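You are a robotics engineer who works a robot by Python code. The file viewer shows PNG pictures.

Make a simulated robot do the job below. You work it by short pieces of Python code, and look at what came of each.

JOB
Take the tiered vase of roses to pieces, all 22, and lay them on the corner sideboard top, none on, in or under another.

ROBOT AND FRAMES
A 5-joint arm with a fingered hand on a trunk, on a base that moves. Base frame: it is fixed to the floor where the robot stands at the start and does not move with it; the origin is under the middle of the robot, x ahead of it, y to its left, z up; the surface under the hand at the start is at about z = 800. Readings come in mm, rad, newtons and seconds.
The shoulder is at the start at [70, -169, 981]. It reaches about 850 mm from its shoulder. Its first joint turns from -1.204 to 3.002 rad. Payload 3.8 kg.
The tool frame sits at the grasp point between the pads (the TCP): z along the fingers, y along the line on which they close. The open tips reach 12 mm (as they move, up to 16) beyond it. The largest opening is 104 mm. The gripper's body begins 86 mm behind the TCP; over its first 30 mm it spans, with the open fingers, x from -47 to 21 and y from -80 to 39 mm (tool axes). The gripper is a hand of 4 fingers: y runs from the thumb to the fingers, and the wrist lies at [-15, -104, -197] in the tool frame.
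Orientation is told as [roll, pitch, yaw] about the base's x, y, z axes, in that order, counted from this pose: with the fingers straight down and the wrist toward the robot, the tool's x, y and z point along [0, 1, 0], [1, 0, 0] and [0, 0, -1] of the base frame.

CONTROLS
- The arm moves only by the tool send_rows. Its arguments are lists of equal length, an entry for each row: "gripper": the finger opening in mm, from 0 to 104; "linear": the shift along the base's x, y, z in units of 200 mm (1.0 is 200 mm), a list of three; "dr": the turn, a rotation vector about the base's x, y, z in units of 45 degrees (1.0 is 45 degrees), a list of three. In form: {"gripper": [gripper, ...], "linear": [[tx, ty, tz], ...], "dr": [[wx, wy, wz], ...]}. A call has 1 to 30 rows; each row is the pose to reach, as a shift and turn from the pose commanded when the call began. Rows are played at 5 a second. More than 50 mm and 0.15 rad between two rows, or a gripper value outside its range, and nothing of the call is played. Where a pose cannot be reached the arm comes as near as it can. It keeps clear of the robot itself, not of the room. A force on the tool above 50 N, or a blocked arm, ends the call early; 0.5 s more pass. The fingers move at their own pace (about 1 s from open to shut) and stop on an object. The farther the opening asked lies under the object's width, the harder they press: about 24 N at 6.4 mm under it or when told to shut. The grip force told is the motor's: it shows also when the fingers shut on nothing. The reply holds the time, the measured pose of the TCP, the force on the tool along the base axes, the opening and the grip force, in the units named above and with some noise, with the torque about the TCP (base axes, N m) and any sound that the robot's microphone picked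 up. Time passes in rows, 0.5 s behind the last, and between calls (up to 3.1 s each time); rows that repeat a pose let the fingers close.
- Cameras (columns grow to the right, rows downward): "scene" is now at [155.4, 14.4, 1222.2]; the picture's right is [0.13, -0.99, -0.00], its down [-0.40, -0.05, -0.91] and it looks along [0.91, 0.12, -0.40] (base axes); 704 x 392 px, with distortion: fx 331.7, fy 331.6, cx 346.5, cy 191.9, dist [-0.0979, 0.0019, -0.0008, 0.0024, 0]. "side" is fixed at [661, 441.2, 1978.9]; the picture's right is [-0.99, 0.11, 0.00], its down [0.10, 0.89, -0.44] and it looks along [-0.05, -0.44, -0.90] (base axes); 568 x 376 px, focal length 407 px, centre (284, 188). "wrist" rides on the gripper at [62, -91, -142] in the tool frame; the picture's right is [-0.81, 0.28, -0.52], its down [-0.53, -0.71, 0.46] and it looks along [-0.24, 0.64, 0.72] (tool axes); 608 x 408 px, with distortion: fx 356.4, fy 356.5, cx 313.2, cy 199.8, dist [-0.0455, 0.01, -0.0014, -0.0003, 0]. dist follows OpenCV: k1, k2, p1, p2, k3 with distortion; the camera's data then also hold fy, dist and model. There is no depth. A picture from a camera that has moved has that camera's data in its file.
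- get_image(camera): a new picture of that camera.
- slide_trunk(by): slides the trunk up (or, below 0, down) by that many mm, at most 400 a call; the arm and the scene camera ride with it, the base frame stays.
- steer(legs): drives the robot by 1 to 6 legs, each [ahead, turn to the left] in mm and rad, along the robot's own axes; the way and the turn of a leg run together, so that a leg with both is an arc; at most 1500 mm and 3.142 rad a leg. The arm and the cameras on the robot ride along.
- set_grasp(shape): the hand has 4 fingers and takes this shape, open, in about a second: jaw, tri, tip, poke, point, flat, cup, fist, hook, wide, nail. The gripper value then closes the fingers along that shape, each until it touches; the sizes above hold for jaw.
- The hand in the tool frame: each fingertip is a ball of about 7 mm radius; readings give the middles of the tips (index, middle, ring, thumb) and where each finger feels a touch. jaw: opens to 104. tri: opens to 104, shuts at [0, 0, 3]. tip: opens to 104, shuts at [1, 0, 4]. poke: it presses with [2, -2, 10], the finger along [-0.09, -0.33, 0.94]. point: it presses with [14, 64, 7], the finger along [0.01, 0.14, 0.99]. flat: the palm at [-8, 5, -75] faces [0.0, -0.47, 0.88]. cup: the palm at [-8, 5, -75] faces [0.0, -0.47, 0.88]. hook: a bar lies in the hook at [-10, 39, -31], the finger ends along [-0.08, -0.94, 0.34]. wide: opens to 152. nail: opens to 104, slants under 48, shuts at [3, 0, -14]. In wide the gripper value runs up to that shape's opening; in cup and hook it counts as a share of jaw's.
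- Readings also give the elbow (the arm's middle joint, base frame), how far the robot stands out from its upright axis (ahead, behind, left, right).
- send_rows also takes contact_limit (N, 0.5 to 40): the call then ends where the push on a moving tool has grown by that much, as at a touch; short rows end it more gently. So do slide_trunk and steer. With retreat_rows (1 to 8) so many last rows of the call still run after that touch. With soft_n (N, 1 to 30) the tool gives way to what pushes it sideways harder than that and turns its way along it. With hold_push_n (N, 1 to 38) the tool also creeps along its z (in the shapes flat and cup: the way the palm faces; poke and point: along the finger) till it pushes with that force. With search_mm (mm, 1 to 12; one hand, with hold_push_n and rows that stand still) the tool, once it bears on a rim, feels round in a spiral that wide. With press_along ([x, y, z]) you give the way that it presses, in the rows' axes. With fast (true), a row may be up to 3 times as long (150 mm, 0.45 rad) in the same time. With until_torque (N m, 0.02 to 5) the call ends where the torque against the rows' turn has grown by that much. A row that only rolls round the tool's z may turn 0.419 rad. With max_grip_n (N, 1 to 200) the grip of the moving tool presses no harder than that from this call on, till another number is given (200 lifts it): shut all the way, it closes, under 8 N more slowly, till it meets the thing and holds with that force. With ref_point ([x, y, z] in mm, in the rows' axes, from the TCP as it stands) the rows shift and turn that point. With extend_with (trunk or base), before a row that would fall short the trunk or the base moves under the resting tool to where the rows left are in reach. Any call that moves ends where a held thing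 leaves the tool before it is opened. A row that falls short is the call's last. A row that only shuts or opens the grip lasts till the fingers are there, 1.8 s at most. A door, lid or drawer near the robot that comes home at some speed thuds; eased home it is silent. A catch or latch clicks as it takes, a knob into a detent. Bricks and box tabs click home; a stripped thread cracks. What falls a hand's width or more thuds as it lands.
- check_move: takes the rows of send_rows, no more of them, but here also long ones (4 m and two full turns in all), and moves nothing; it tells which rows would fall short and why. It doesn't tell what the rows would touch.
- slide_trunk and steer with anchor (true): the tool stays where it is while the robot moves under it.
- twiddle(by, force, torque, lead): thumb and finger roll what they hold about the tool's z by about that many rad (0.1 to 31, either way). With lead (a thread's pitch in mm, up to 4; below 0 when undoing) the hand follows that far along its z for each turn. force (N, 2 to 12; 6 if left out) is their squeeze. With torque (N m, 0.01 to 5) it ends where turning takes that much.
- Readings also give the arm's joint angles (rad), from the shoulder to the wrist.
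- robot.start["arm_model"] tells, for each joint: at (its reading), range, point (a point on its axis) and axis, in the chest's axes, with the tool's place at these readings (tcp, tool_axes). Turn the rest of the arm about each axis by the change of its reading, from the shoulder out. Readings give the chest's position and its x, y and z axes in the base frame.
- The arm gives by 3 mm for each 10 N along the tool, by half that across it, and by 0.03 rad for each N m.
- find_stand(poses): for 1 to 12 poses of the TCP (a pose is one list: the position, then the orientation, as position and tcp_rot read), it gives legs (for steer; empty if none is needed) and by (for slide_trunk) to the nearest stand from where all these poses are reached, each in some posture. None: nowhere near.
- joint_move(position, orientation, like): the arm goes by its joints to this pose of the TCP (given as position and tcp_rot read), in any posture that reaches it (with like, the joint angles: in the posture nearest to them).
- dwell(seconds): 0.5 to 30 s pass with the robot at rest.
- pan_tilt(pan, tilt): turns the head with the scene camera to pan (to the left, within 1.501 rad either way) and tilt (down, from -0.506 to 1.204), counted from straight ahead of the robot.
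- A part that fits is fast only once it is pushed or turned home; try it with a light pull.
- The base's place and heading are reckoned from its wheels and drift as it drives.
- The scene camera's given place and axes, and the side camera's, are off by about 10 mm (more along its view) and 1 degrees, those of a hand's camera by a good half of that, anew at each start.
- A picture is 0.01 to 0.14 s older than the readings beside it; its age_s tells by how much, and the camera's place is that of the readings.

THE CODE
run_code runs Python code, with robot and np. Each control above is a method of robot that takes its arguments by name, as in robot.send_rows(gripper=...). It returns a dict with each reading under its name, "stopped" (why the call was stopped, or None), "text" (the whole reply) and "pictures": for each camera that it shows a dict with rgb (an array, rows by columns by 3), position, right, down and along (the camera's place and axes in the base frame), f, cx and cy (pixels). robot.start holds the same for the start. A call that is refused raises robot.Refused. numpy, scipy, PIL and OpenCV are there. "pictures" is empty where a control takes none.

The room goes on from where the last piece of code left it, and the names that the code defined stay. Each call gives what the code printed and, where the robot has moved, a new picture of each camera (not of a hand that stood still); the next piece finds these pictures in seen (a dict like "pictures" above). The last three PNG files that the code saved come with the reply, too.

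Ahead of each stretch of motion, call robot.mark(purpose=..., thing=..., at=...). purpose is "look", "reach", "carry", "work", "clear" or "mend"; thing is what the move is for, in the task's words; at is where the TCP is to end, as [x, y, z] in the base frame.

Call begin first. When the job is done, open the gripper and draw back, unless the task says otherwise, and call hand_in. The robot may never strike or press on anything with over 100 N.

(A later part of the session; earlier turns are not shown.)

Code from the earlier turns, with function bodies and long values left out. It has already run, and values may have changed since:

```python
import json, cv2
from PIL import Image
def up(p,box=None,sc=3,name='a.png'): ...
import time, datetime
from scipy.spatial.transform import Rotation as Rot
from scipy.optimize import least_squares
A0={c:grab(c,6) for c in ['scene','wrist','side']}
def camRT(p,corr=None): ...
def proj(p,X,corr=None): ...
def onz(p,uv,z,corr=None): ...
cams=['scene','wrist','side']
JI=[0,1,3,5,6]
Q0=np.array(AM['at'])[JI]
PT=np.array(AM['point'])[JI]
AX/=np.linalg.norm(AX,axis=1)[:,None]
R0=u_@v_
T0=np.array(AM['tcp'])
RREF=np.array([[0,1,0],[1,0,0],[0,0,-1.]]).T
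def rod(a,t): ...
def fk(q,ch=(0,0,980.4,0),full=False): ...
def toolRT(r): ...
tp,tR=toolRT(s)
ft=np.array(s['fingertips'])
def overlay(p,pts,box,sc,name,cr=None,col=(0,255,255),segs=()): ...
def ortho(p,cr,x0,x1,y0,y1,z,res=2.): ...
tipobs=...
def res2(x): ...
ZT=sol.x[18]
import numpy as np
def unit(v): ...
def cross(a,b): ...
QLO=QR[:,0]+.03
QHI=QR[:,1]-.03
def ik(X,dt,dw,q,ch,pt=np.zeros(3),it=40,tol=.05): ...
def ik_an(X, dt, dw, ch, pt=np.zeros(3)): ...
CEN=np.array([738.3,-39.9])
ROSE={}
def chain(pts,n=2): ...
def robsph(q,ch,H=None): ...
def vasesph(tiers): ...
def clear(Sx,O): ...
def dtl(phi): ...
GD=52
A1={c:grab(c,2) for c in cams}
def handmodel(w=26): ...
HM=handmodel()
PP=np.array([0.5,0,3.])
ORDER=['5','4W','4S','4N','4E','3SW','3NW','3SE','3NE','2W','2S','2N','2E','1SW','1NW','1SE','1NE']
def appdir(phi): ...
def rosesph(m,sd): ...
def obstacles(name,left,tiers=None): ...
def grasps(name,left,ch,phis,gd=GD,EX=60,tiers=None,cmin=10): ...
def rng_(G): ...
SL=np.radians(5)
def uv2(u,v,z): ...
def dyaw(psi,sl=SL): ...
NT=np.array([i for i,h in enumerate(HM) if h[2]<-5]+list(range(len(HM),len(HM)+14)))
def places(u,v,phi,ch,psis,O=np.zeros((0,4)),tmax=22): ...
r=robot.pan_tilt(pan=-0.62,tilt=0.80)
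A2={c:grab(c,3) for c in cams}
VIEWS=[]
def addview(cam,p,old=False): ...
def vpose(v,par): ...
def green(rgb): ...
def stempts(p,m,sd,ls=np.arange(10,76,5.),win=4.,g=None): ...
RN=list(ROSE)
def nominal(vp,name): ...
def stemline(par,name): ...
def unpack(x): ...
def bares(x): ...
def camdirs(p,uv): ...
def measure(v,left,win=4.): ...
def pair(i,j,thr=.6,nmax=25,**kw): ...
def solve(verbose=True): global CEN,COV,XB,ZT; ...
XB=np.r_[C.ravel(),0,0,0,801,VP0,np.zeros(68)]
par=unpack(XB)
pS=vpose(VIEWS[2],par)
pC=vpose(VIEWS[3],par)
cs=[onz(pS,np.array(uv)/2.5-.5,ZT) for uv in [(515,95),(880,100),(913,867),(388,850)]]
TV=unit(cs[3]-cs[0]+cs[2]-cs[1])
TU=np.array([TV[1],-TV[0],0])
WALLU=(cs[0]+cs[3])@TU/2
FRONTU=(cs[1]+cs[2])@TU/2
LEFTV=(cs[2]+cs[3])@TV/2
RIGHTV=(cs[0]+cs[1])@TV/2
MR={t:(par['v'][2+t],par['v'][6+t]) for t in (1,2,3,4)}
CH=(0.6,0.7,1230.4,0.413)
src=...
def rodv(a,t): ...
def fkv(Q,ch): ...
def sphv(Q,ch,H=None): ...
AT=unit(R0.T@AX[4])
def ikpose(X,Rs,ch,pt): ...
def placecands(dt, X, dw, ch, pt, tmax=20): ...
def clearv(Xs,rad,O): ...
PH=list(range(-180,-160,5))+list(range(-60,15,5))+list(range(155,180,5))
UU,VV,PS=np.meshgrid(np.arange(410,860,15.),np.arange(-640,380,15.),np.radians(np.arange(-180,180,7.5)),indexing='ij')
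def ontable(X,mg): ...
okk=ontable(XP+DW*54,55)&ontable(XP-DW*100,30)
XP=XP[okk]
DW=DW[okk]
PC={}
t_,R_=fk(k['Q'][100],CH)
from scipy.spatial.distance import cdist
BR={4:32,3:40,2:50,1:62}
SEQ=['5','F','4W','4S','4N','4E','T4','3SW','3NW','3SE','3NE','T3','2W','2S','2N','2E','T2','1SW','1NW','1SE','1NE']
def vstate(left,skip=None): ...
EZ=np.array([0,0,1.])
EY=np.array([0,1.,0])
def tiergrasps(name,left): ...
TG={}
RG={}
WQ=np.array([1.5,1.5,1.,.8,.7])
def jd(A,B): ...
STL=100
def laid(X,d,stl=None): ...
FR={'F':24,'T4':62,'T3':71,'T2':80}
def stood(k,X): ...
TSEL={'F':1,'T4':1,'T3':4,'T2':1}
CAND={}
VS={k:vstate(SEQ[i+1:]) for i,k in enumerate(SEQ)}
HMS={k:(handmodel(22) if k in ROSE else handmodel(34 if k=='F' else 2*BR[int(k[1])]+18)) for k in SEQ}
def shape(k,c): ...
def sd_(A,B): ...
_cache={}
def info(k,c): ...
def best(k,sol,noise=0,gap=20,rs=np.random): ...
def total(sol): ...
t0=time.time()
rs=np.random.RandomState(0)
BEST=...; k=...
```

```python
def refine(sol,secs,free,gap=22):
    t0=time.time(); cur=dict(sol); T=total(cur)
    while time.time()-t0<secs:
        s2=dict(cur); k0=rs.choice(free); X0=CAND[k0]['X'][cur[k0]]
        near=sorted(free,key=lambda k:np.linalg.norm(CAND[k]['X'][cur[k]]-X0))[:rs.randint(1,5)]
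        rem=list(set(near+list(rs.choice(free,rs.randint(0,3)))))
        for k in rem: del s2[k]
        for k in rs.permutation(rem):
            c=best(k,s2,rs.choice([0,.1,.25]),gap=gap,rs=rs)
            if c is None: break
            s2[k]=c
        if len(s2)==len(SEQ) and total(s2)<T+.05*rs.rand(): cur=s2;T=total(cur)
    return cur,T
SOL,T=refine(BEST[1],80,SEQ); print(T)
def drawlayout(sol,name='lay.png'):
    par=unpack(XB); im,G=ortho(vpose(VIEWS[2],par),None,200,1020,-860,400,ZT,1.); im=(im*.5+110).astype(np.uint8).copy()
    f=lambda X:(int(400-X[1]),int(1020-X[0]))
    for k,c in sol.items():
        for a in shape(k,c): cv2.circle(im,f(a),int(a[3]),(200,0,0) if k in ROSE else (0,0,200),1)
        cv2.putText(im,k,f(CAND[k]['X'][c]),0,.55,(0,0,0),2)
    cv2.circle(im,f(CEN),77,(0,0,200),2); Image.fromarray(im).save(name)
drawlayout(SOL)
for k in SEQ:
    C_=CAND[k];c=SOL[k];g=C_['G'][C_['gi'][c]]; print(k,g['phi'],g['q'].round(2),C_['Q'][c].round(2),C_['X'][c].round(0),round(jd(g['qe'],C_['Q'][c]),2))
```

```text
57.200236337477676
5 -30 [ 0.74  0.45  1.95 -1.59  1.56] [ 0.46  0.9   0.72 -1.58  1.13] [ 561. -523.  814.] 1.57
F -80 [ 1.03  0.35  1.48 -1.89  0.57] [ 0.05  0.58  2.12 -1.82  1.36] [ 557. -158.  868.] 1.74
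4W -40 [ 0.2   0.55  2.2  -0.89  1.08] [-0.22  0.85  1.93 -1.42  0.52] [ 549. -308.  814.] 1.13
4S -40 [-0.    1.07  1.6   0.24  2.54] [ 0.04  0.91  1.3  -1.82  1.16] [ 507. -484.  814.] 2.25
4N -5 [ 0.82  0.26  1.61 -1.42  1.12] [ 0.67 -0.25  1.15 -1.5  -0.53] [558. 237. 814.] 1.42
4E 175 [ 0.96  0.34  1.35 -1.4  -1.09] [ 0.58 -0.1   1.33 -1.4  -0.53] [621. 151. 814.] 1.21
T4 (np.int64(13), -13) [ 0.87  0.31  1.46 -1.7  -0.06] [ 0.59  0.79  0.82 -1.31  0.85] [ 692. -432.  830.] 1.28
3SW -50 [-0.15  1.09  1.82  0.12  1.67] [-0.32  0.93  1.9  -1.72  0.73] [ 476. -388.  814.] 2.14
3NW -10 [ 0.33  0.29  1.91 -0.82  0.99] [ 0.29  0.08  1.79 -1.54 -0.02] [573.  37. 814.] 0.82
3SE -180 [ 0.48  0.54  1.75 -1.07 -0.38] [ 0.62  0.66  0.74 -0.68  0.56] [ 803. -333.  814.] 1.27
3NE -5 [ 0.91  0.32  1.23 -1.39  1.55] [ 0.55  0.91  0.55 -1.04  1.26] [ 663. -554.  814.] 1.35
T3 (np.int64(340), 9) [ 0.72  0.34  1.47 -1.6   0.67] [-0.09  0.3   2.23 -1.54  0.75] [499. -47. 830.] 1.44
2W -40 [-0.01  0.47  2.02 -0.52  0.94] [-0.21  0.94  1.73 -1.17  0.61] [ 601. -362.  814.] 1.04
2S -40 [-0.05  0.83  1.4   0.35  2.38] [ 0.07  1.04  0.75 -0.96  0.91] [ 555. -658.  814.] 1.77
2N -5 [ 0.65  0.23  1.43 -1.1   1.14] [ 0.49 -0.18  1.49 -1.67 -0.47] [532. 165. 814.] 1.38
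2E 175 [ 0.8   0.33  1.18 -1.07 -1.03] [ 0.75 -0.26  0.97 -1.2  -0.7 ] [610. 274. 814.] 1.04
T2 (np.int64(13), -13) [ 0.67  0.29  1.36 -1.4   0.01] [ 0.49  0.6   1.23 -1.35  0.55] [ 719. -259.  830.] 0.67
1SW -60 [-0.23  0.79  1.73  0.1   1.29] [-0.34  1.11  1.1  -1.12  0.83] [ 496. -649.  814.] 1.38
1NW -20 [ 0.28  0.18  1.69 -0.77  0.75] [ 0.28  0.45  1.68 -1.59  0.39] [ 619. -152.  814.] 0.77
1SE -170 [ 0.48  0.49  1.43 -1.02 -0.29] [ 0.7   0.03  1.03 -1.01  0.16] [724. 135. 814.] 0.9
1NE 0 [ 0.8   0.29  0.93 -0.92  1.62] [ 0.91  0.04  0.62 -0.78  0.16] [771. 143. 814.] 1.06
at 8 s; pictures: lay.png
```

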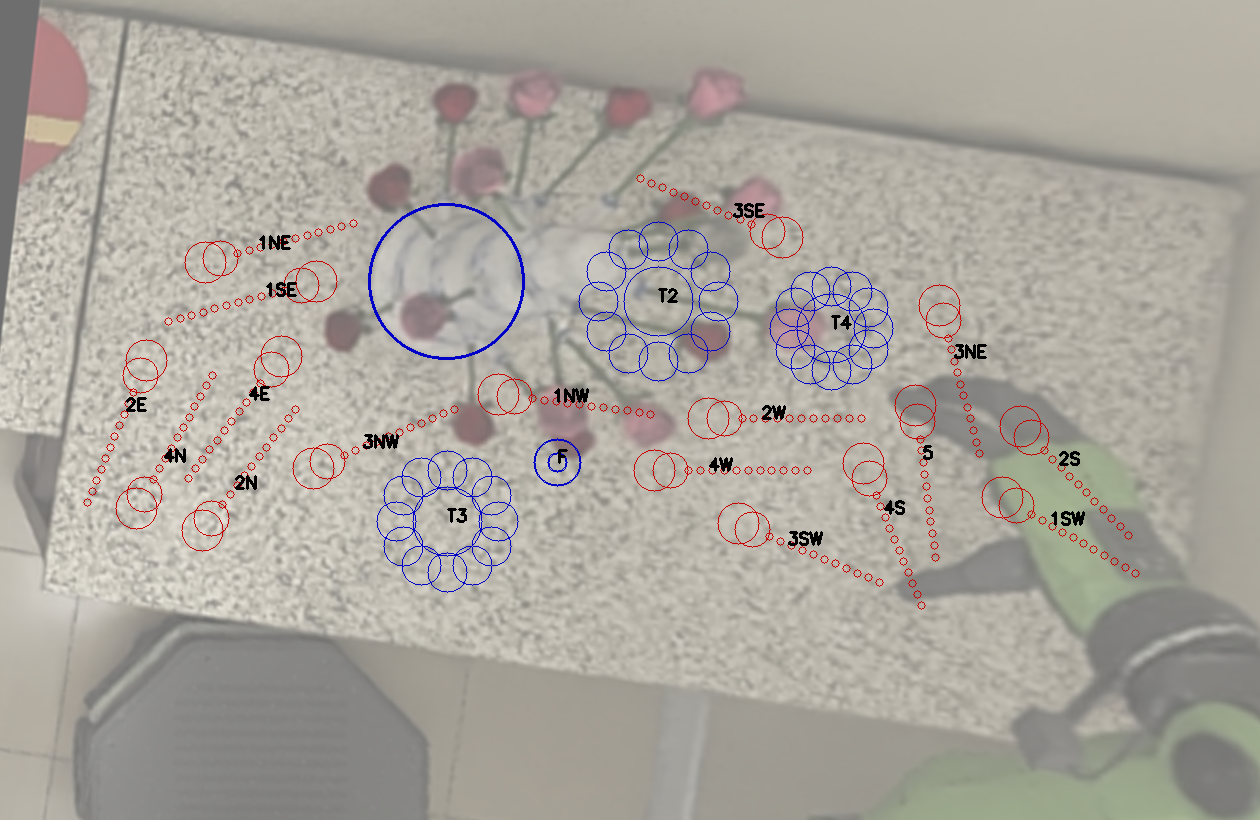

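```python
src='''
from math import comb
ST={}
def upd(r):
    global CH
    ST['r']=r; ST['t'],ST['R']=toolRT(r); ax=np.array(r['chest axes']); c=r['chest position']
    CH=(c[0],c[1],c[2],float(np.arctan2(ax[0][1],ax[0][0])))
    q=np.array(r['joint angles'])[JI]; ST['qm']=q.copy()
    for k in range(3):
        t,R,P,A=fk(q,CH,True); e=np.r_[ST['t']-t,200*Rot.from_matrix(ST['R']@R.T).as_rotvec()]
        J=np.vstack([np.cross(A,t-P).T,200*A.T]); q=q+np.linalg.solve(J.T@J+25*np.eye(5),J.T@e)
    ST['q']=q; ST['err']=e
def brief(r):
    print('t',r['time'],'pos',r['position'],'F',r['force'],'w',r['gripper_width'],'gf',r['gripper_force'],'stop',r['stopped'],'chest',np.round(CH,3),'fit',ST['err'].round(1))
    known=('time','position','tcp_rot','force:','torque','gripper_','shape','fingertips','joint angles','elbow','trunk travel','robot x','stands out','chest','head pan')
    for l in r['text'].split('\\n'):
        if not l.startswith(known): print('   >',l)
def bez(Cp,n):
    s=np.linspace(0,1,n)[:,None]; m=len(Cp)-1
    return sum(comb(m,k)*s**k*(1-s)**(m-k)*Cp[k] for k in range(m+1))
def plan(qa,qb,O,H=None,M=35,va=None,vb=None,n=28,slope=.45,verbose=True):
    H=HM if H is None else H
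    Xe,rad=sphv(np.array([qa,qb]),CH,H); ce=np.stack(clearv(Xe,rad,O),-1); Mv=np.array([M,M+5,M+5])
    base=qa+(qb-qa)*np.linspace(0,1,6)[:,None]
    def path(x):
        Cp=base.copy(); Cp[1:5]+=x.reshape(4,5); return bez(Cp,n),Cp
    def viol(Q):
        Xs,_=sphv(Q,CH,H); c=np.stack(clearv(Xs,rad,O),-1)
        mg=np.minimum(Mv,np.minimum(ce[0]-1+slope*np.linalg.norm(Xs-Xe[0],axis=2)[...,None],ce[1]-1+slope*np.linalg.norm(Xs-Xe[1],axis=2)[...,None]))
        return np.maximum(mg-c,0),c,Xs
    def f(x):
        Q,Cp=path(x); v,c,Xs=viol(Q); d=np.diff(Q,axis=0)*WQ; p=np.diff(Xs[:,0],axis=0)/300
        r=[d.ravel()*np.sqrt(n),p.ravel()*np.sqrt(n),np.diff(d,axis=0).ravel()*n**1.5*.06,np.diff(p,axis=0).ravel()*n**1.5*.06,np.sqrt((v**2).sum((1,2))+1e-6)*.12,
           30*np.maximum(QLO+.03-Q[1:-1],0).ravel(),30*np.maximum(Q[1:-1]-QHI+.03,0).ravel()]
        for vv,dd in ((va,Cp[1]-Cp[0]),(vb,Cp[5]-Cp[4])):
            if vv is not None:
                u=unit(vv*WQ); dd=dd*WQ; a=max(dd@u,.05); r.append(3*(dd-u*a))
        return np.concatenate(r)
    bst=None
    for init in range(4):
        x0=np.zeros((4,5))
        if init:
            for k in range(4):
                t,R,P,A=fk(base[k+1],CH,True); J=np.cross(A,t-P).T
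                x0[k]=np.linalg.pinv(J/WQ)@np.array([[0,0,150],[-120,0,80],[-60,0,280]][init-1])/WQ
        so=least_squares(f,x0.ravel(),max_nfev=25,diff_step=None)
        if bst is None or so.cost<bst.cost: bst=so
        if viol(bez(path(bst.x)[1],60))[0].max()<4: break
    Q=bez(path(bst.x)[1],80); v,c,_=viol(Q)
    if verbose: print('plan: viol %.1f'%v.max(),'min clear',c.min((0,1)).round(0),'len %.2f/%.2f'%(jd(Q[1:],Q[:-1]).sum(),jd(qa,qb)))
    return Q,v.max()
def line(q,X0,X1,dt,dw,pt,n=12):
    Q=[]
    for a in np.linspace(0,1,n):
        q,e=ik(X0+(X1-X0)*a,dt,dw,q,CH,pt,tol=.02); assert e<.5,e; Q.append(q)
    return np.array(Q)
def timed(Q,vs=None,acc=.3):
    # Q dense joint path; vs: speed share per point (1 = 44 mm or 0.135 rad a row)
    t,R,_=fkv(Q,CH); ds=np.maximum(np.linalg.norm(np.diff(t,axis=0),axis=1)/44,Rot.from_matrix(R[1:]@R[:-1].transpose(0,2,1)).magnitude()/.135)
    ds=np.maximum(ds,np.abs(np.diff(Q,axis=0)).max(1)/.17)+1e-9; s=np.r_[0,np.cumsum(ds)]
    sf=np.linspace(0,s[-1],600); v=np.interp(sf,s,np.ones(len(Q)) if vs is None else vs); v[0]=v[-1]=.02; h=sf[1]
    for i in range(1,600): v[i]=min(v[i],np.sqrt(v[i-1]**2+2*acc*h))
    for i in range(598,-1,-1): v[i]=min(v[i],np.sqrt(v[i+1]**2+2*acc*h))
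    T=np.r_[0,np.cumsum(h*2/(v[1:]+v[:-1]))]; n=max(1,int(np.ceil(T[-1])))
    sr=np.interp(np.arange(1,n+1)/n*T[-1],T,sf)
    return np.stack([np.interp(sr,s,Q[:,k]) for k in range(5)],1)
def rows(Qr,g):
    t,R,_=fkv(Qr,CH); g=np.broadcast_to(g,len(Qr))
    return dict(gripper=[float(x) for x in g],linear=((t-ST['t'])/200).tolist(),dr=(Rot.from_matrix(R@ST['R'].T).as_rotvec()/(np.pi/4)).tolist())
def check(Qr,g=26):
    k=np.unique(np.linspace(0,len(Qr)-1,min(30,len(Qr))).round().astype(int)); r=robot.check_move(**rows(Qr[k],g)); return r['text']
def run(Qr,g,**kw):
    g=np.broadcast_to(g,len(Qr)); nc=int(np.ceil(len(Qr)/30))
    for k in np.array_split(np.arange(len(Qr)),nc):
        r=robot.send_rows(**rows(Qr[k],g[k]),**kw); upd(r); brief(r)
        e=np.linalg.norm(fk(Qr[k][-1],CH)[0]-ST['t'])
        if r['stopped']: raise RuntimeError('stopped: '+str(r['stopped']))
    return r
'''
exec(src)
upd(r); brief(r)
LEFT=list(SEQ); LAID={}
def world(skip=None):
    return np.vstack([vstate(LEFT,skip)]+list(LAID.values()))
def sel(k): C_=CAND[k]; return C_['G'][C_['gi'][SOL[k]]]
def pre(k,back=40,gd=GD):
    g=sel(k); m,sd=ROSE[k]; X=m+sd*gd; dt=dtl(g['phi'])
    qa,e=ik(X,dt,sd,g['qa'],CH,PP+appdir(g['phi'])*back); q,e2=ik(X,dt,sd,g['q'],CH,PP); assert max(e,e2)<.3
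    return qa,q
qa,qg=pre('5')
t0=time.time(); Q,v=plan(ST['q'],qa,world(),handmodel(40),vb=qg-qa); print(time.time()-t0)
Qr=timed(Q); print(len(Qr)); print(fkv(Qr,CH)[0].round(0)); print(check(Qr))
print([np.round(np.median([o[2] for o in stempts(vpose(VIEWS[1],unpack(XB)),*ROSE[k])]),1) for k in ('5','4N','4S','4E')])
```

```text
t 7.8 pos [589.9, 99.6, 1503.5] F [-0.3, -0.3, 0.1] w 103.8 gf 0.0 stop None chest [   0.6      0.7   1230.4      0.413] fit [0.  0.  0.  0.2 0.1 0.1]
plan: viol 1.1 min clear [ 30. 169. 200.] len 3.29/3.14
1.5784711837768555
17
[[ 596.  100. 1504.]
 [ 611.   99. 1503.]
 [ 636.   97. 1500.]
 [ 665.   91. 1488.]
 [ 688.   80. 1469.]
 [ 703.   66. 1447.]
 [ 713.   47. 1424.]
 [ 719.   26. 1402.]
 [ 720.    4. 1382.]
 [ 718.  -18. 1361.]
 [ 713.  -39. 1339.]
 [ 705.  -57. 1312.]
 [ 696.  -71. 1280.]
 [ 690.  -77. 1244.]
 [ 692.  -77. 1211.]
 [ 699.  -72. 1193.]
 [ 703.  -69. 1188.]]
every row is in reach
fingertips at the last pose, as now bent (base frame): [[739.0, -113.0, 1191.0], [664.0, -91.0, 1205.0], [650.0, -97.0, 1195.0], [669.0, -18.0, 1186.0]]
[np.float64(4.9), np.float64(4.8), np.float64(4.7), np.float64(4.9)]
at 8 s; pictures: scene, wrist, side
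```

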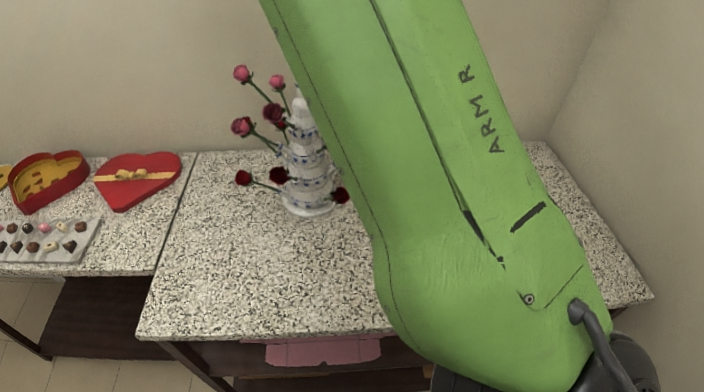

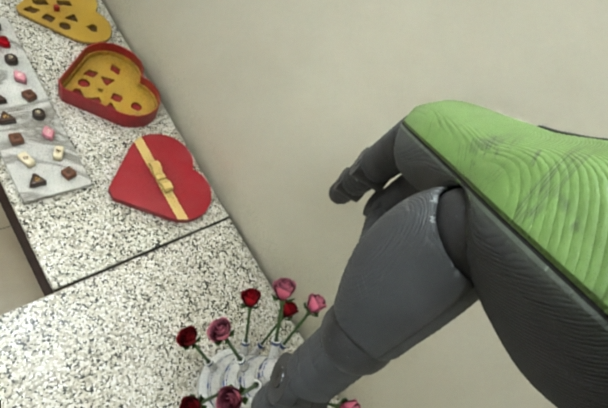

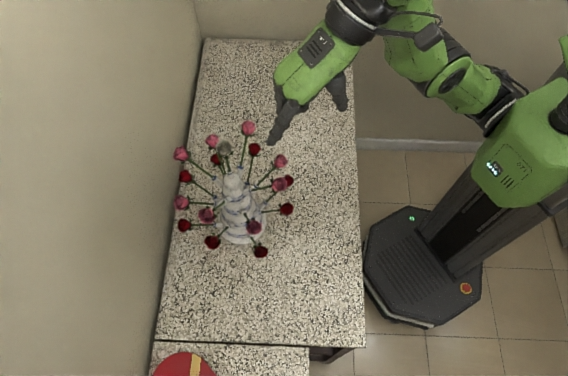

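```python
def markat(purpose,thing,q): robot.mark(purpose=purpose,thing=thing,at=[float(x) for x in fk(q,CH)[0].round(0)])
markat('reach','white rose',qg)
r=run(Qr,np.interp(np.arange(len(Qr)),[0,8],[95,26]))
print(fk(qa,CH)[0],qa,ST['q'],ST['qm'],r['fingertips'])
```

```text
t 12.1 pos [702.9, -66.8, 1190.4] F [0.4, -0.3, 0.5] w 26.1 gf 0.0 stop None chest [   0.7      0.6   1230.4      0.413] fit [-0.  -0.1  0.   0.1  0.   0.2]
   > joints allow a turn about the tool's z of: [0.0, -0.175]
[ 703.3463  -68.7021 1188.2812] [ 0.7078  0.5082  2.0888 -1.7117  1.62  ] [ 0.7151  0.5024  2.0889 -1.7171  1.6178] [ 0.716  0.501  2.086 -1.714  1.616] [[-0.7, 20.7, 3.5], [-9.1, -3.9, -47.4], [-25.2, -6.4, -54.8], [-0.2, -20.8, 3.0]]
at 12 s; pictures: scene, wrist, side
```

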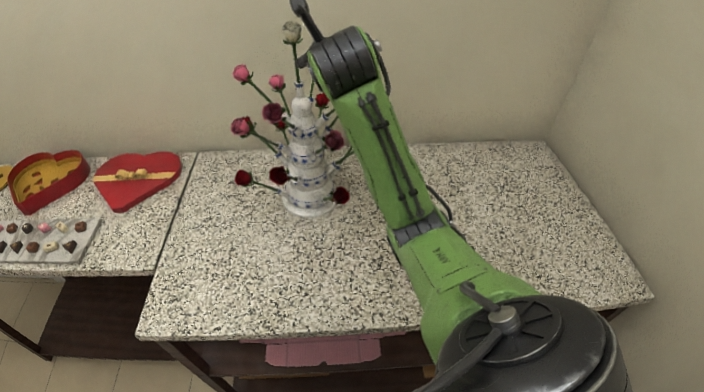

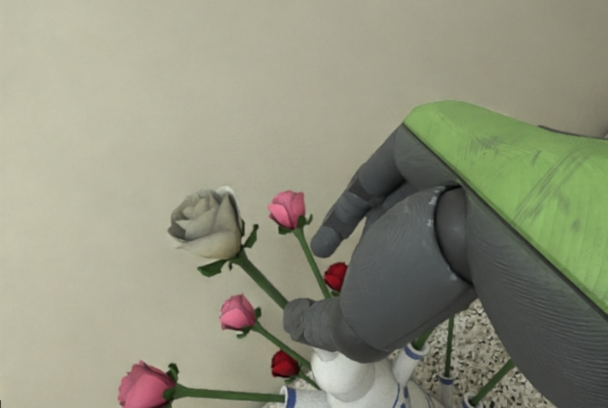

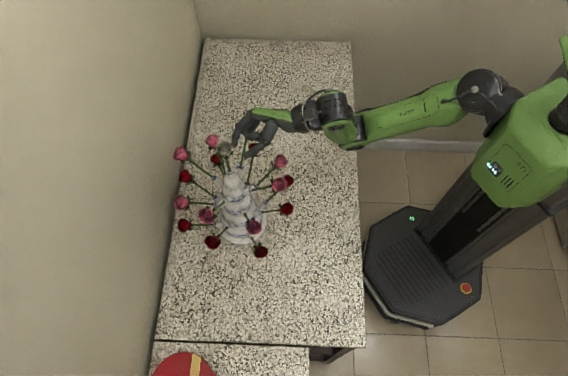

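```python
print(robot.check_move(gripper=[26],linear=[[0,0,0]],dr=[[0,0,0]])['text'])
print((np.array(r['fingertips'])@ST['R'].T+ST['t']).round(1))
pw=r['pictures']['wrist']; print(pw['position'],seen['wrist']['position'])
g=robot.get_image(camera='wrist'); print(g.keys()); print(g['text']); print(g['pictures']['wrist']['position'])
CAMT=(tR.T@(A0['wrist']['position']-tp), camRT(A0['wrist'])[0]@tR); print(CAMT, ST['R'].T@(pw['position']-ST['t']))
vw=addview('wrist',seen['wrist']); vs_=addview('scene',seen['scene'])
print(measure(vw,RN,3)); print(measure(vs_,RN,3))
print(pair(len(VIEWS)-1,2,thr=.55),pair(len(VIEWS)-1,0,thr=.55))
ftn=np.array(r['fingertips'])@ST['R'].T+ST['t']
par=unpack(XB)
overlay(vpose(vw,par),ftn,(200,170,420,408),4,'w.png',segs=[(m,m+sd*106) for m,sd in ROSE.values()])
overlay(vpose(VIEWS[2],par)|{'rgb':seen['side']['rgb']},ftn,(200,90,320,190),8,'d.png')
```

```text
every row is in reach
fingertips at the last pose, as now bent (base frame): [[718.0, -81.0, 1188.0], [664.0, -90.0, 1205.0], [650.0, -97.0, 1195.0], [693.0, -49.0, 1187.0]]
[[ 717.3  -82.  1188.7]
 [ 663.5  -90.3 1205.9]
 [ 650.6  -97.  1195.6]
 [ 692.7  -48.6 1188.1]]
Traceback (most recent call last):
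  File "code21", line 4, in <module>
    pw=r['pictures']['wrist']; print(pw['position'],seen['wrist']['position'])
       ~~~~~~~~~~~~~^^^^^^^^^
KeyError: 'wrist'
at 12 s; pictures: scene, wrist, side
```

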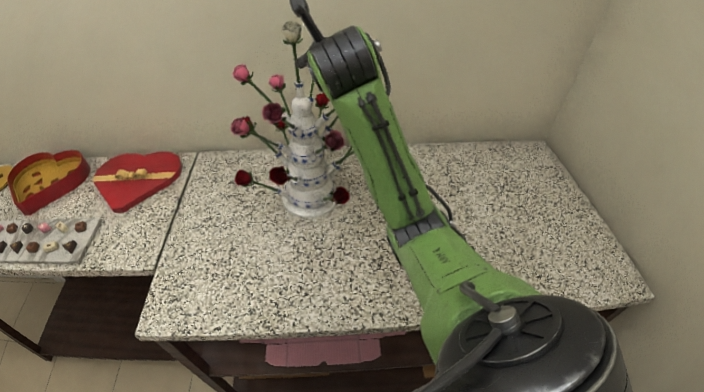

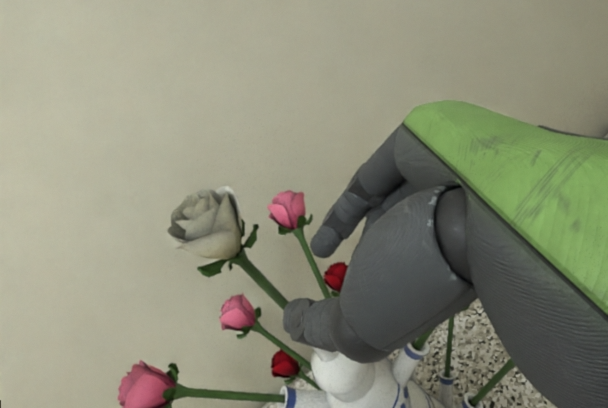

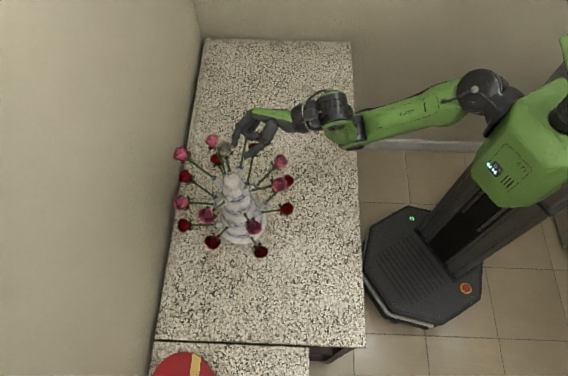

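```python
g=robot.get_image(camera='wrist'); print(g.keys()); print(g['text']); print(g['pictures']['wrist']['position'],seen['wrist']['position'])
CAMT=(tR.T@(A0['wrist']['position']-tp), camRT(A0['wrist'])[0]@tR); print(CAMT, ST['R'].T@(seen['wrist']['position']-ST['t']))
vw=addview('wrist',seen['wrist']); vs_=addview('scene',seen['scene'])
print(measure(vw,RN,3)); print(measure(vs_,RN,3))
print(pair(len(VIEWS)-1,2,thr=.55),pair(len(VIEWS)-1,0,thr=.55))
ftn=np.array(r['fingertips'])@ST['R'].T+ST['t']
par=unpack(XB)
overlay(vpose(vw,par),ftn,(200,170,420,408),4,'w.png',segs=[(m,m+sd*106) for m,sd in ROSE.values()])
overlay(vpose(VIEWS[2],par)|{'rgb':seen['side']['rgb']},ftn,(200,90,320,190),8,'d.png')
```

```text
dict_keys(['stopped', 'text', 'taken', 'pictures'])
taken
[ 573.2  -45.  1312.5] [ 573.2  -45.  1312.5]
(array([  61.0329,  -91.2392, -141.639 ]), array([[-0.8107,  0.2735, -0.5176],
       [-0.5316, -0.7142,  0.4553],
       [-0.2452,  0.6443,  0.7244]])) [  62.835   -90.579  -141.6085]
{'4E': (9, -0.2), '3NE': (7, 0.2), '2S': (12, -1.5), '1SE': (14, -0.8), '1NE': (5, 0.8), '5': (9, 0.1)}
{'4S': (3, 0.3), '4E': (6, 0.1), '4N': (11, 0.2), '3SE': (4, 0.3), '3NE': (9, -0.1), '3NW': (5, -0.7), '2S': (6, -0.4), '2E': (3, -0.8), '2N': (8, 0.4), '1SE': (3, 0.1), '1NE': (6, 0.0), '1NW': (14, -0.3), '5': (11, 0.3)}
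(25, array([-0.1, -0. ])) (25, array([-0.1, -0. ]))
at 12 s; pictures: w.png, d.png
```

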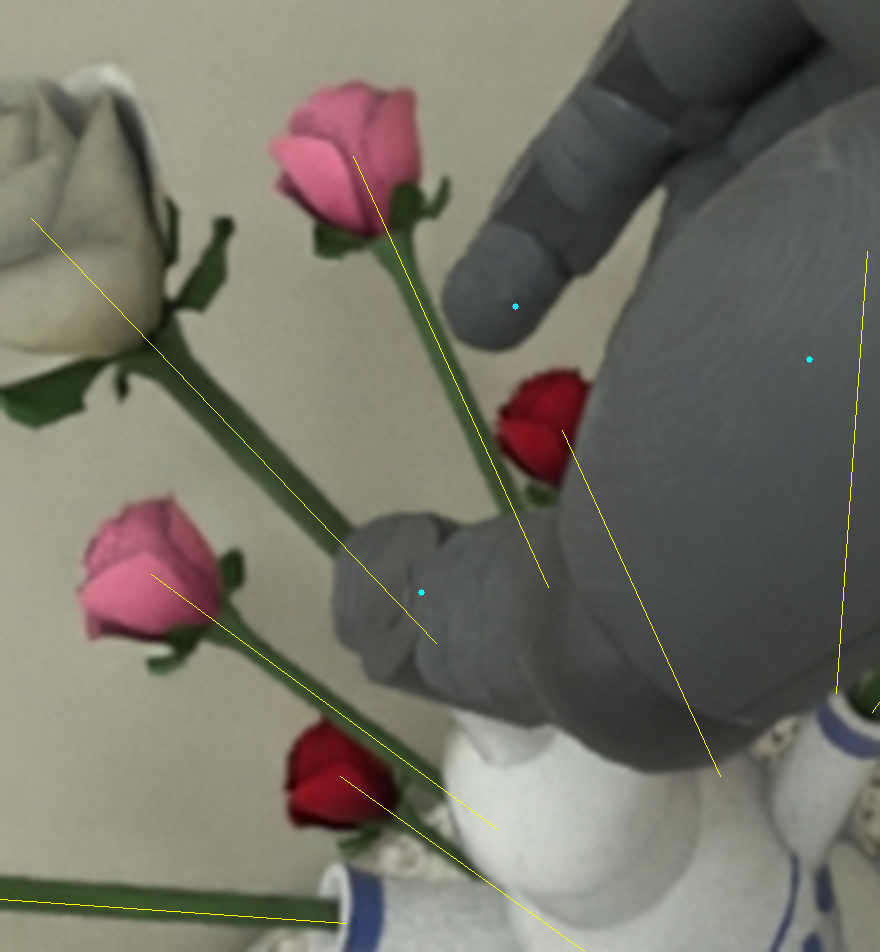

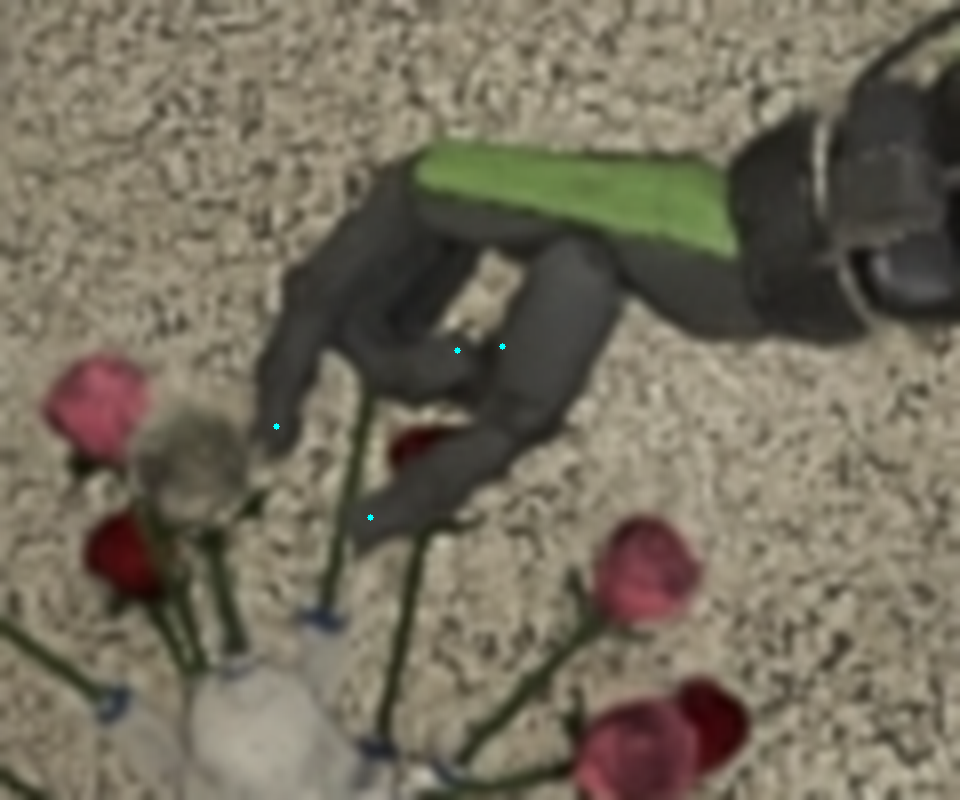

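```python
def toolfromcam(p):
    Rc,tc=camRT(p); R=Rc.T@CAMT[1]; return tc-R@CAMT[0],R
t_,R_=toolfromcam(seen['wrist']); print(t_,ST['t'],Rot.from_matrix(R_@ST['R'].T).as_rotvec())
print('planned',fk(qa,CH)[0],Rot.from_matrix(fk(qa,CH)[1]@ST['R'].T).as_rotvec())
t_,R_=toolfromcam(A2['wrist']); print(t_,Rot.from_matrix(R_@RREF.T).as_euler('xyz'))
t_,R_=toolfromcam(A1['wrist']); print(t_,Rot.from_matrix(R_@RREF.T).as_euler('xyz'))
```

```text
[ 704.2241  -66.6326 1192.184 ] [ 702.9  -66.8 1190.4] [-0.0015 -0.0014  0.0023]
planned [ 703.3463  -68.7021 1188.2812] [-0.005  -0.0004 -0.0037]
[ 590.0428  102.8373 1504.3525] [0.0008 0.0007 0.4135]
[ 580.7136 -143.3101 1254.2131] [ 0.0009 -0.0001  0.001 ]
at 12 s; pictures: none, as the robot has not moved
```

```python
r=robot.dwell(seconds=0.5); print(r['text']); upd(r)
g=robot.get_image(camera='wrist')['pictures']['wrist']
t_,R_=toolfromcam(g); print(t_,ST['t'],Rot.from_matrix(R_@ST['R'].T).as_rotvec(),ST['R'].T@(g['position']-ST['t']))
```

```text
time: 12.6
position: [702.8, -66.7, 1190.3]
tcp_rot: [1.051, -0.031, -0.937]
force: [-0.2, -0.9, -0.1]
mean force: [0.04, 0.04, 0.06]
torque: [-0.02, -0.02, 0.03]
gripper_width: 26.1
gripper_force: 0.1
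shape: tip
fingertips: [[-0.7, 20.7, 3.5], [-9.1, -3.9, -47.4], [-25.2, -6.4, -54.8], [-0.2, -20.8, 3.0]]
joint angles: [0.716, 0.501, 0.0, 2.086, 0.0, -1.714, 1.616]
elbow: [397.5, -190.9, 1024.7]
trunk travel left (down, up): [-683.0, 257.0]
robot x, y, heading: [-0.6, 0.1, 0.415]
stands out: [637.0, 272.0, 309.0, 403.0]
chest position: [0.7, 0.6, 1230.4]
chest axes: [[0.9159, 0.4013, -0.0001], [-0.4013, 0.9159, 0.0002], [0.0001, -0.0002, 1.0]]
head pan, tilt: [-0.621, 0.799]
[ 704.1685  -66.5519 1192.1179] [ 702.8  -66.7 1190.3] [-0.0002 -0.0011  0.0014] [  62.9313  -90.4651 -141.6231]
at 13 s; pictures: scene, wrist, side
```

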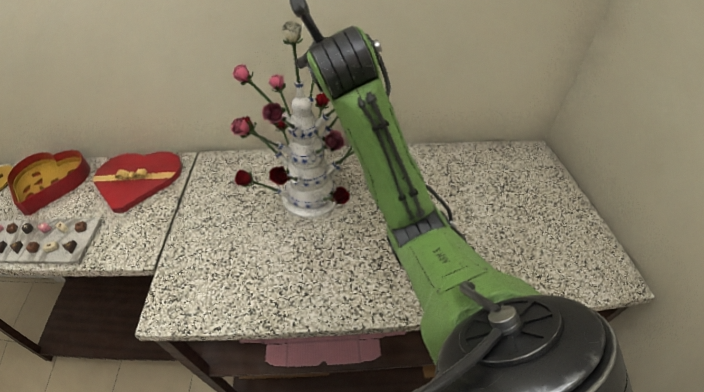

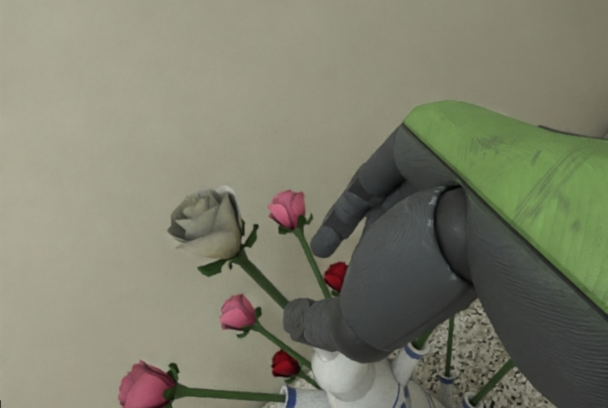

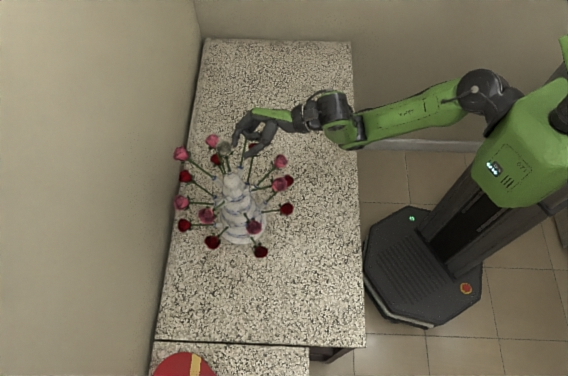

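```python
t1,R1,P1,_=fk(ST['qm'],CH,True); print('fk',t1,Rot.from_matrix(R1@ST['R'].T).as_rotvec(),'elbow',P1[2],r['elbow'])
t1,R1,P1,_=fk([2.241,-.017,.415,-2.011,.017],(0.6,0.7,1230.4,0.413),True); print('A2 fk',t1,P1[2])
t1,R1,P1,_=fk([2.241,-.017,.414,-2.011,.017],(-.2,.6,980.4,0),True); print('A0 fk',t1,P1[2])
print(seen['scene']['position'],A2['scene']['position'],seen['scene']['along'],A2['scene']['along'])
solve(); print(measure(vw,RN,3)); print(ROSE['5'])
```

```text
fk [ 703.6255  -66.1088 1190.4028] [ 0.0001 -0.0001 -0.0004] elbow [ 397.7327 -188.5063 1025.2351] [397.5, -190.9, 1024.7]
A2 fk [ 590.0099  101.7004 1504.0992] [ 357.1487  -21.6977 1464.6124]
A0 fk [ 580.2298 -143.4589 1253.8361] [ 317.3809 -163.0185 1214.6124]
[ 135.3    1.2 1433.9] [ 135.2    1.4 1433.9] [ 0.6821 -0.1437 -0.717 ] [ 0.6822 -0.1437 -0.7169]
scene [ 10.5065  -0.3818 -15.1411   0.0022  -0.011   -0.0011]
wrist [-0.2175 -2.6684  4.1984 -0.0057  0.0024  0.0005]
side [ 4.211   1.3783 -3.1872 -0.007   0.0035  0.0037]
o [ 0.3078  0.1832 -0.008 ] z 800.0253433385494 v [ 739.2531  -46.4173   -0.0066   84.3144   72.0952   62.8799   54.4977  866.3749  930.0357  994.3698 1059.3008 1127.6321    0.7466    1.3808] rms 0.37377099388698476 sd [0.7937 0.5014 0.3808 0.6163]
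{'4S': (3, 0.3), '4E': (10, 0.1), '4N': (4, 0.8), '3NE': (9, 0.0), '2S': (12, -0.2), '1SE': (14, 0.0), '1NE': (5, 0.4), '5': (10, -0.0)}
(array([ 739.0473,  -45.5952, 1127.6321]), array([-0.0206,  0.029 ,  0.9994]))
at 13 s; pictures: none, as the robot has not moved
```

```python
Rn=camRT(seen['wrist'])[0]@ST['R']; Rm=Rot.from_matrix([CAMT[1],Rn,camRT(A2['wrist'])[0]@Rot.from_euler('xyz',[.001,.001,.4135]).as_matrix()@RREF]).mean().as_matrix()
CAMT=(np.array([62,-91,-141.7]),Rm); print(Rm)
def tool2px(Xt,p=None,par=None):
    p=p or seen['wrist']; par=par or unpack(XB); t_,R_=toolfromcam(p); return proj(p,np.asarray(Xt)@R_.T+t_,par['C']['wrist'])
def tipsover(p,tips,box,sc,name,extra=()):
    im=np.array(up(p,box,sc,name)).astype(np.float32); im=(255*(im/255)**.7).astype(np.uint8)
    for X,rad in list(zip(tips,(6.5,7.5)))+list(extra):
        c=(tool2px(X,p)+.5-box[:2])*sc; rr=rad*356/((np.array(X)-CAMT[0])@Rm[2])*sc
        cv2.circle(im,tuple(int(round(v)) for v in c),int(rr),(0,255,255),1); cv2.circle(im,tuple(int(round(v)) for v in c),2,(0,255,255),-1)
    Image.fromarray(im).save(name)
tips=np.array(r['fingertips'])[[0,3]]
tipsover(seen['wrist'],tips,(260,200,380,360),7,'w.png',[(PP,2.5)])
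```

```text
[[-0.8107  0.274  -0.5174]
 [-0.5319 -0.714   0.4553]
 [-0.2447  0.6443  0.7246]]
at 13 s; pictures: w.png
```

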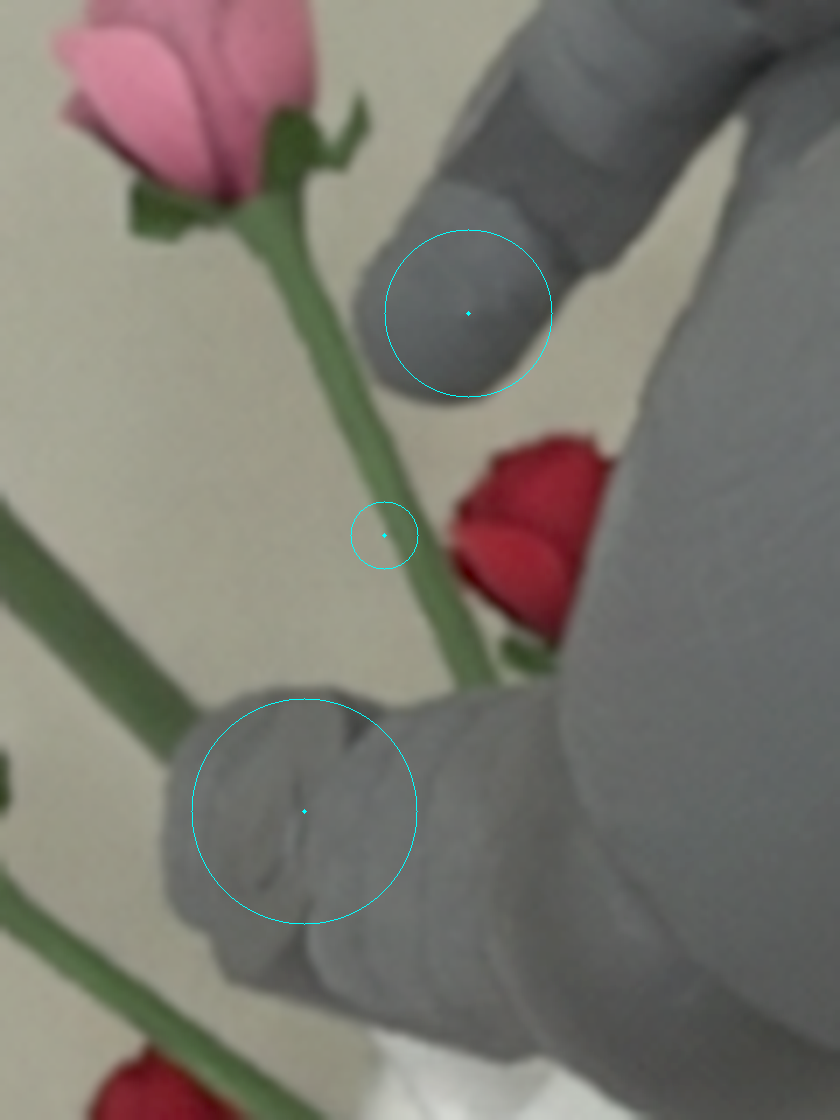

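```python
t0_,R0_=toolfromcam(A0['wrist'])
for i,c in enumerate(cams): VIEWS[i]['fix']=[(R0_@ft[k]+t0_,uv,1.5 if c=='wrist' else .5) for k,uv in tipobs[c]]
t_,R_=toolfromcam(vw['p'])
vw['fix']=[(R_@X+t_,np.array([260+u/7-.5,200+v/7-.5]),1.2) for X,(u,v) in zip(tips,[(447,308),(285,808)])]
vd=addview('side',seen['side']); vd['fix']=[(R_@X+t_,np.array([200+u/8-.5,90+v/8-.5]),.5) for X,(u,v) in zip(tips,[(277,432),(372,522)])]
solve(); print(ROSE['5'])
def usecam(p):
    ST['t'],ST['R']=toolfromcam(p); q=ST['q']
    for k in range(3):
        t,R,P,A=fk(q,CH,True); e=np.r_[ST['t']-t,200*Rot.from_matrix(ST['R']@R.T).as_rotvec()]
        J=np.vstack([np.cross(A,t-P).T,200*A.T]); q=q+np.linalg.solve(J.T@J+25*np.eye(5),J.T@e)
    ST['q']=q
usecam(seen['wrist'])
PP=np.array([0,0,3.])
def goin(k,gd=GD):
    g=sel(k); m,sd=ROSE[k]; X=m+sd*gd; dt=dtl(g['phi'])
    q,e=ik(X,dt,sd,g['q'],CH,PP,tol=.02); assert e<.3
    return timed(ST['q']+(q-ST['q'])*np.linspace(0,1,10)[:,None],np.full(10,.3),acc=.12),q
Qr,qg=goin('5'); print(fkv(Qr,CH)[0].round(1))
markat('reach','white rose',qg)
r=run(Qr,26)
```

```text
scene [ 12.0946  -0.5347 -15.3292   0.0025  -0.0099  -0.0012]
wrist [ 1.4117 -2.4146  4.8522 -0.0053  0.0044  0.0006]
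side [ 3.2014 -0.8582 -2.8497 -0.006   0.0027  0.0047]
o [ 0.0666  0.831  -0.0084] z 800.1965442303947 v [ 738.9931  -47.06     -0.0069   84.3128   72.0758   62.8325   54.4614  866.3117  930.0298  994.359  1059.3349 1127.6743    0.7455    1.4266] rms 0.4157770018762441 sd [0.765  0.4649 0.3317 0.5994]
(array([ 738.9024,  -46.3546, 1127.6743]), array([-0.0191,  0.0283,  0.9994]))
[[ 706.   -65.2 1190.6]
 [ 711.5  -62.  1189.1]
 [ 720.1  -56.8 1186.5]
 [ 728.5  -51.5 1183.8]
 [ 733.7  -48.  1181.9]
 [ 735.9  -46.5 1181.2]]
t 14.3 pos [735.9, -47.6, 1180.0] F [0.2, -0.4, 0.6] w 26.1 gf 0.1 stop None chest [   0.7      0.6   1230.4      0.413] fit [-0.  -0.3  0.   0.3  0.1  0.7]
   > joints allow a turn about the tool's z of: [0.0, -0.175]
at 14 s; pictures: scene, wrist, side
```

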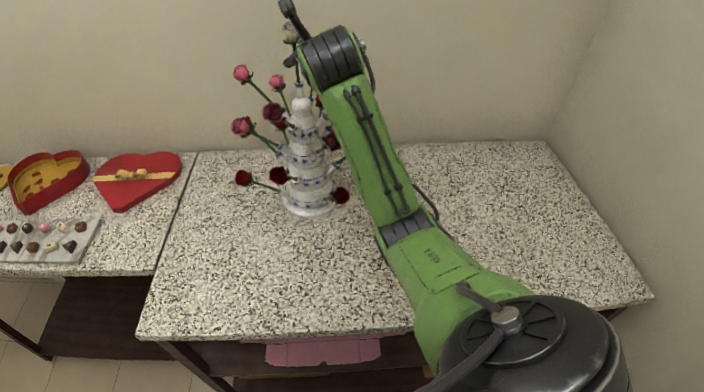

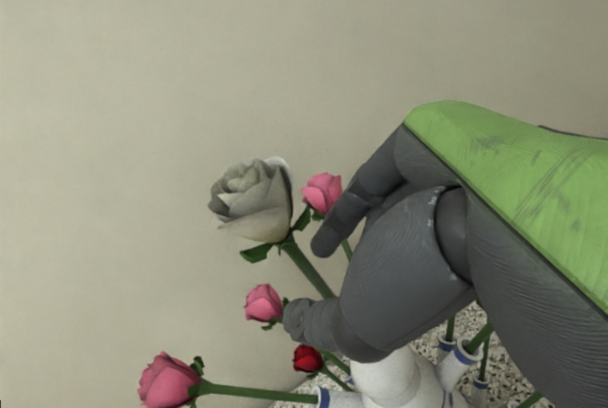

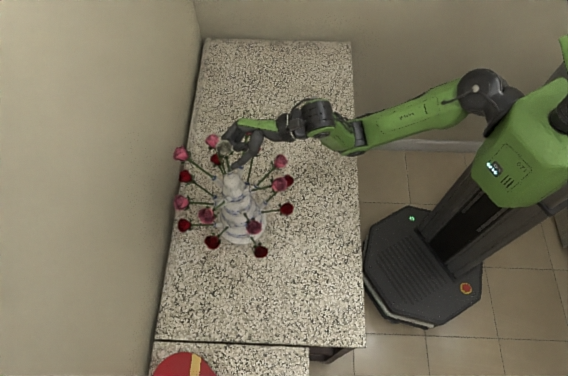

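```python
def look(left=None,do=True,verbose=False):
    left=[k for k in (LEFT if left is None else left) if k in ROSE]
    p=seen['wrist']; v=addview('wrist',p); rep=measure(v,left,3); print('wrist offsets',rep)
    if do: solve(verbose)
    usecam(p); return v
def stemintool(k):
    m,sd=ROSE[k]; a=ST['R'].T@(m-ST['t']); d=ST['R'].T@sd; l=(PP-a)@d
    return (a+d*l-PP).round(2),round(l,1),d.round(3)
v=look(verbose=True); print(ST['t'],stemintool('5'))
tipsover(seen['wrist'],np.array(r['fingertips'])[[0,3]],(240,200,380,360),6,'w.png',[(PP,2.5)])
```

```text
wrist offsets {'5': (10, 0.1), '4S': (3, -0.4), '4N': (8, 0.0), '4E': (4, 0.2), '3SE': (3, 0.2), '3NE': (5, 0.7), '1SE': (8, 0.5), '1NE': (7, 1.1)}
scene [ 11.9514  -0.5264 -15.3285   0.0026  -0.0103  -0.0013]
wrist [ 1.3597 -2.4477  4.8709 -0.005   0.0042  0.0004]
side [ 2.9947 -0.7434 -2.7753 -0.0061  0.0025  0.0044]
o [ 0.043   0.6964 -0.0083] z 800.1495885625353 v [ 738.9739  -47.1915   -0.0073   84.3151   72.0768   62.825    54.4585  866.2777  929.9953  994.3287 1059.3083 1127.6587    0.7456    1.4236] rms 0.4246832838794312 sd [0.7534 0.4443 0.3238 0.598 ]
[ 735.5308  -46.5768 1179.4746] (array([0.12, 0.23, 0.21]), np.float64(50.3), array([ 0.866,  0.001, -0.5  ]))
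at 14 s; pictures: w.png
```

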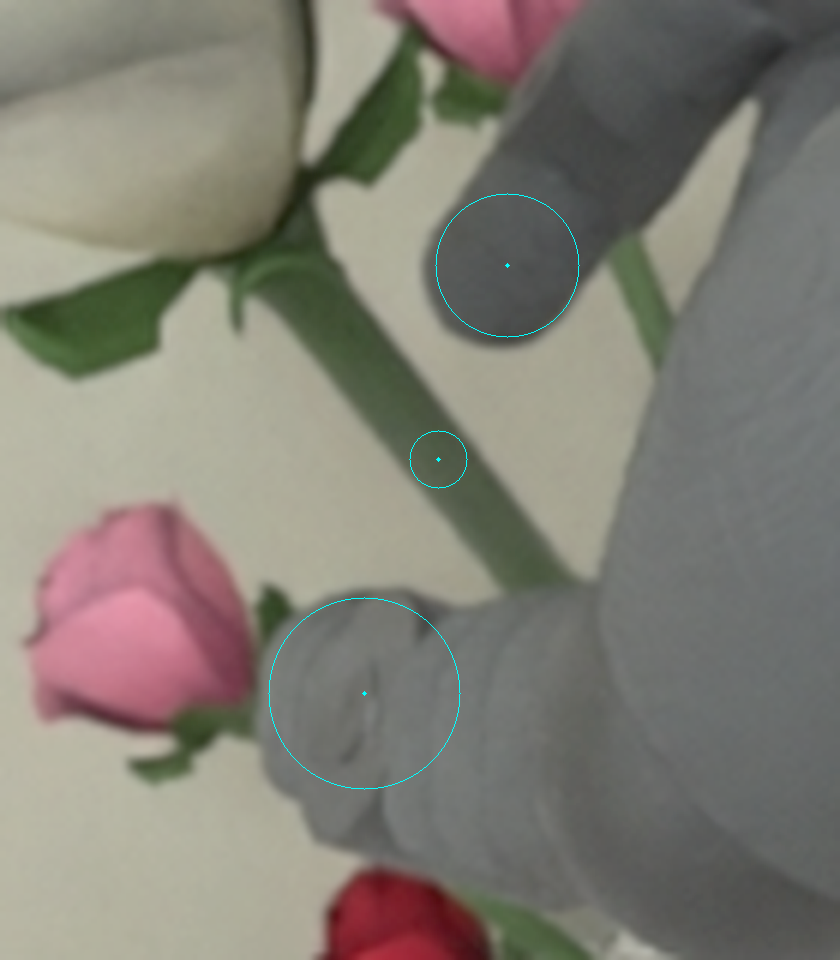

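```python
def grip(w,**kw):
    r=robot.send_rows(gripper=[w],linear=[[0,0,0]],dr=[[0,0,0]],**kw); upd(r); brief(r); print('   tips',r['fingertips'][0],r['fingertips'][3]); return r
r=grip(0,max_grip_n=5); print(r['text'])
```

```text
t 16.2 pos [735.8, -47.8, 1180.0] F [0.0, 0.8, 0.7] w 2.4 gf 5.2 stop None chest [   0.6      0.6   1230.4      0.413] fit [-0.  -0.2  0.   0.2  0.1  0.4]
   > mean force: [0.04, 0.06, 0.09]
   > touch: [[0.5, 5.1, 4.0], -, -, [0.0, -1.2, 3.1]]
   > joints allow a turn about the tool's z of: [0.0, -0.175]
   tips [1.7, 10.5, 4.2] [0.5, -7.0, 3.1]
time: 16.2
position: [735.8, -47.8, 1180.0]
tcp_rot: [1.041, -0.034, -0.883]
force: [0.0, 0.8, 0.7]
mean force: [0.04, 0.06, 0.09]
torque: [-0.01, -0.01, -0.03]
gripper_width: 2.4
gripper_force: 5.2
shape: tip
fingertips: [[1.7, 10.5, 4.2], [-9.0, -2.7, -52.1], [-24.5, -7.1, -60.3], [0.5, -7.0, 3.1]]
touch: [[0.5, 5.1, 4.0], -, -, [0.0, -1.2, 3.1]]
joint angles: [0.745, 0.447, 0.0, 1.95, 0.0, -1.59, 1.555]
elbow: [402.9, -169.1, 1024.5]
joints allow a turn about the tool's z of: [0.0, -0.175]
trunk travel left (down, up): [-683.0, 257.0]
robot x, y, heading: [-0.6, 0.1, 0.415]
stands out: [673.0, 272.0, 309.0, 401.0]
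chest position: [0.6, 0.6, 1230.4]
chest axes: [[0.9159, 0.4013, 0.0], [-0.4013, 0.9159, 0.0002], [0.0001, -0.0002, 1.0]]
head pan, tilt: [-0.621, 0.799]
at 16 s; pictures: scene, wrist, side
```

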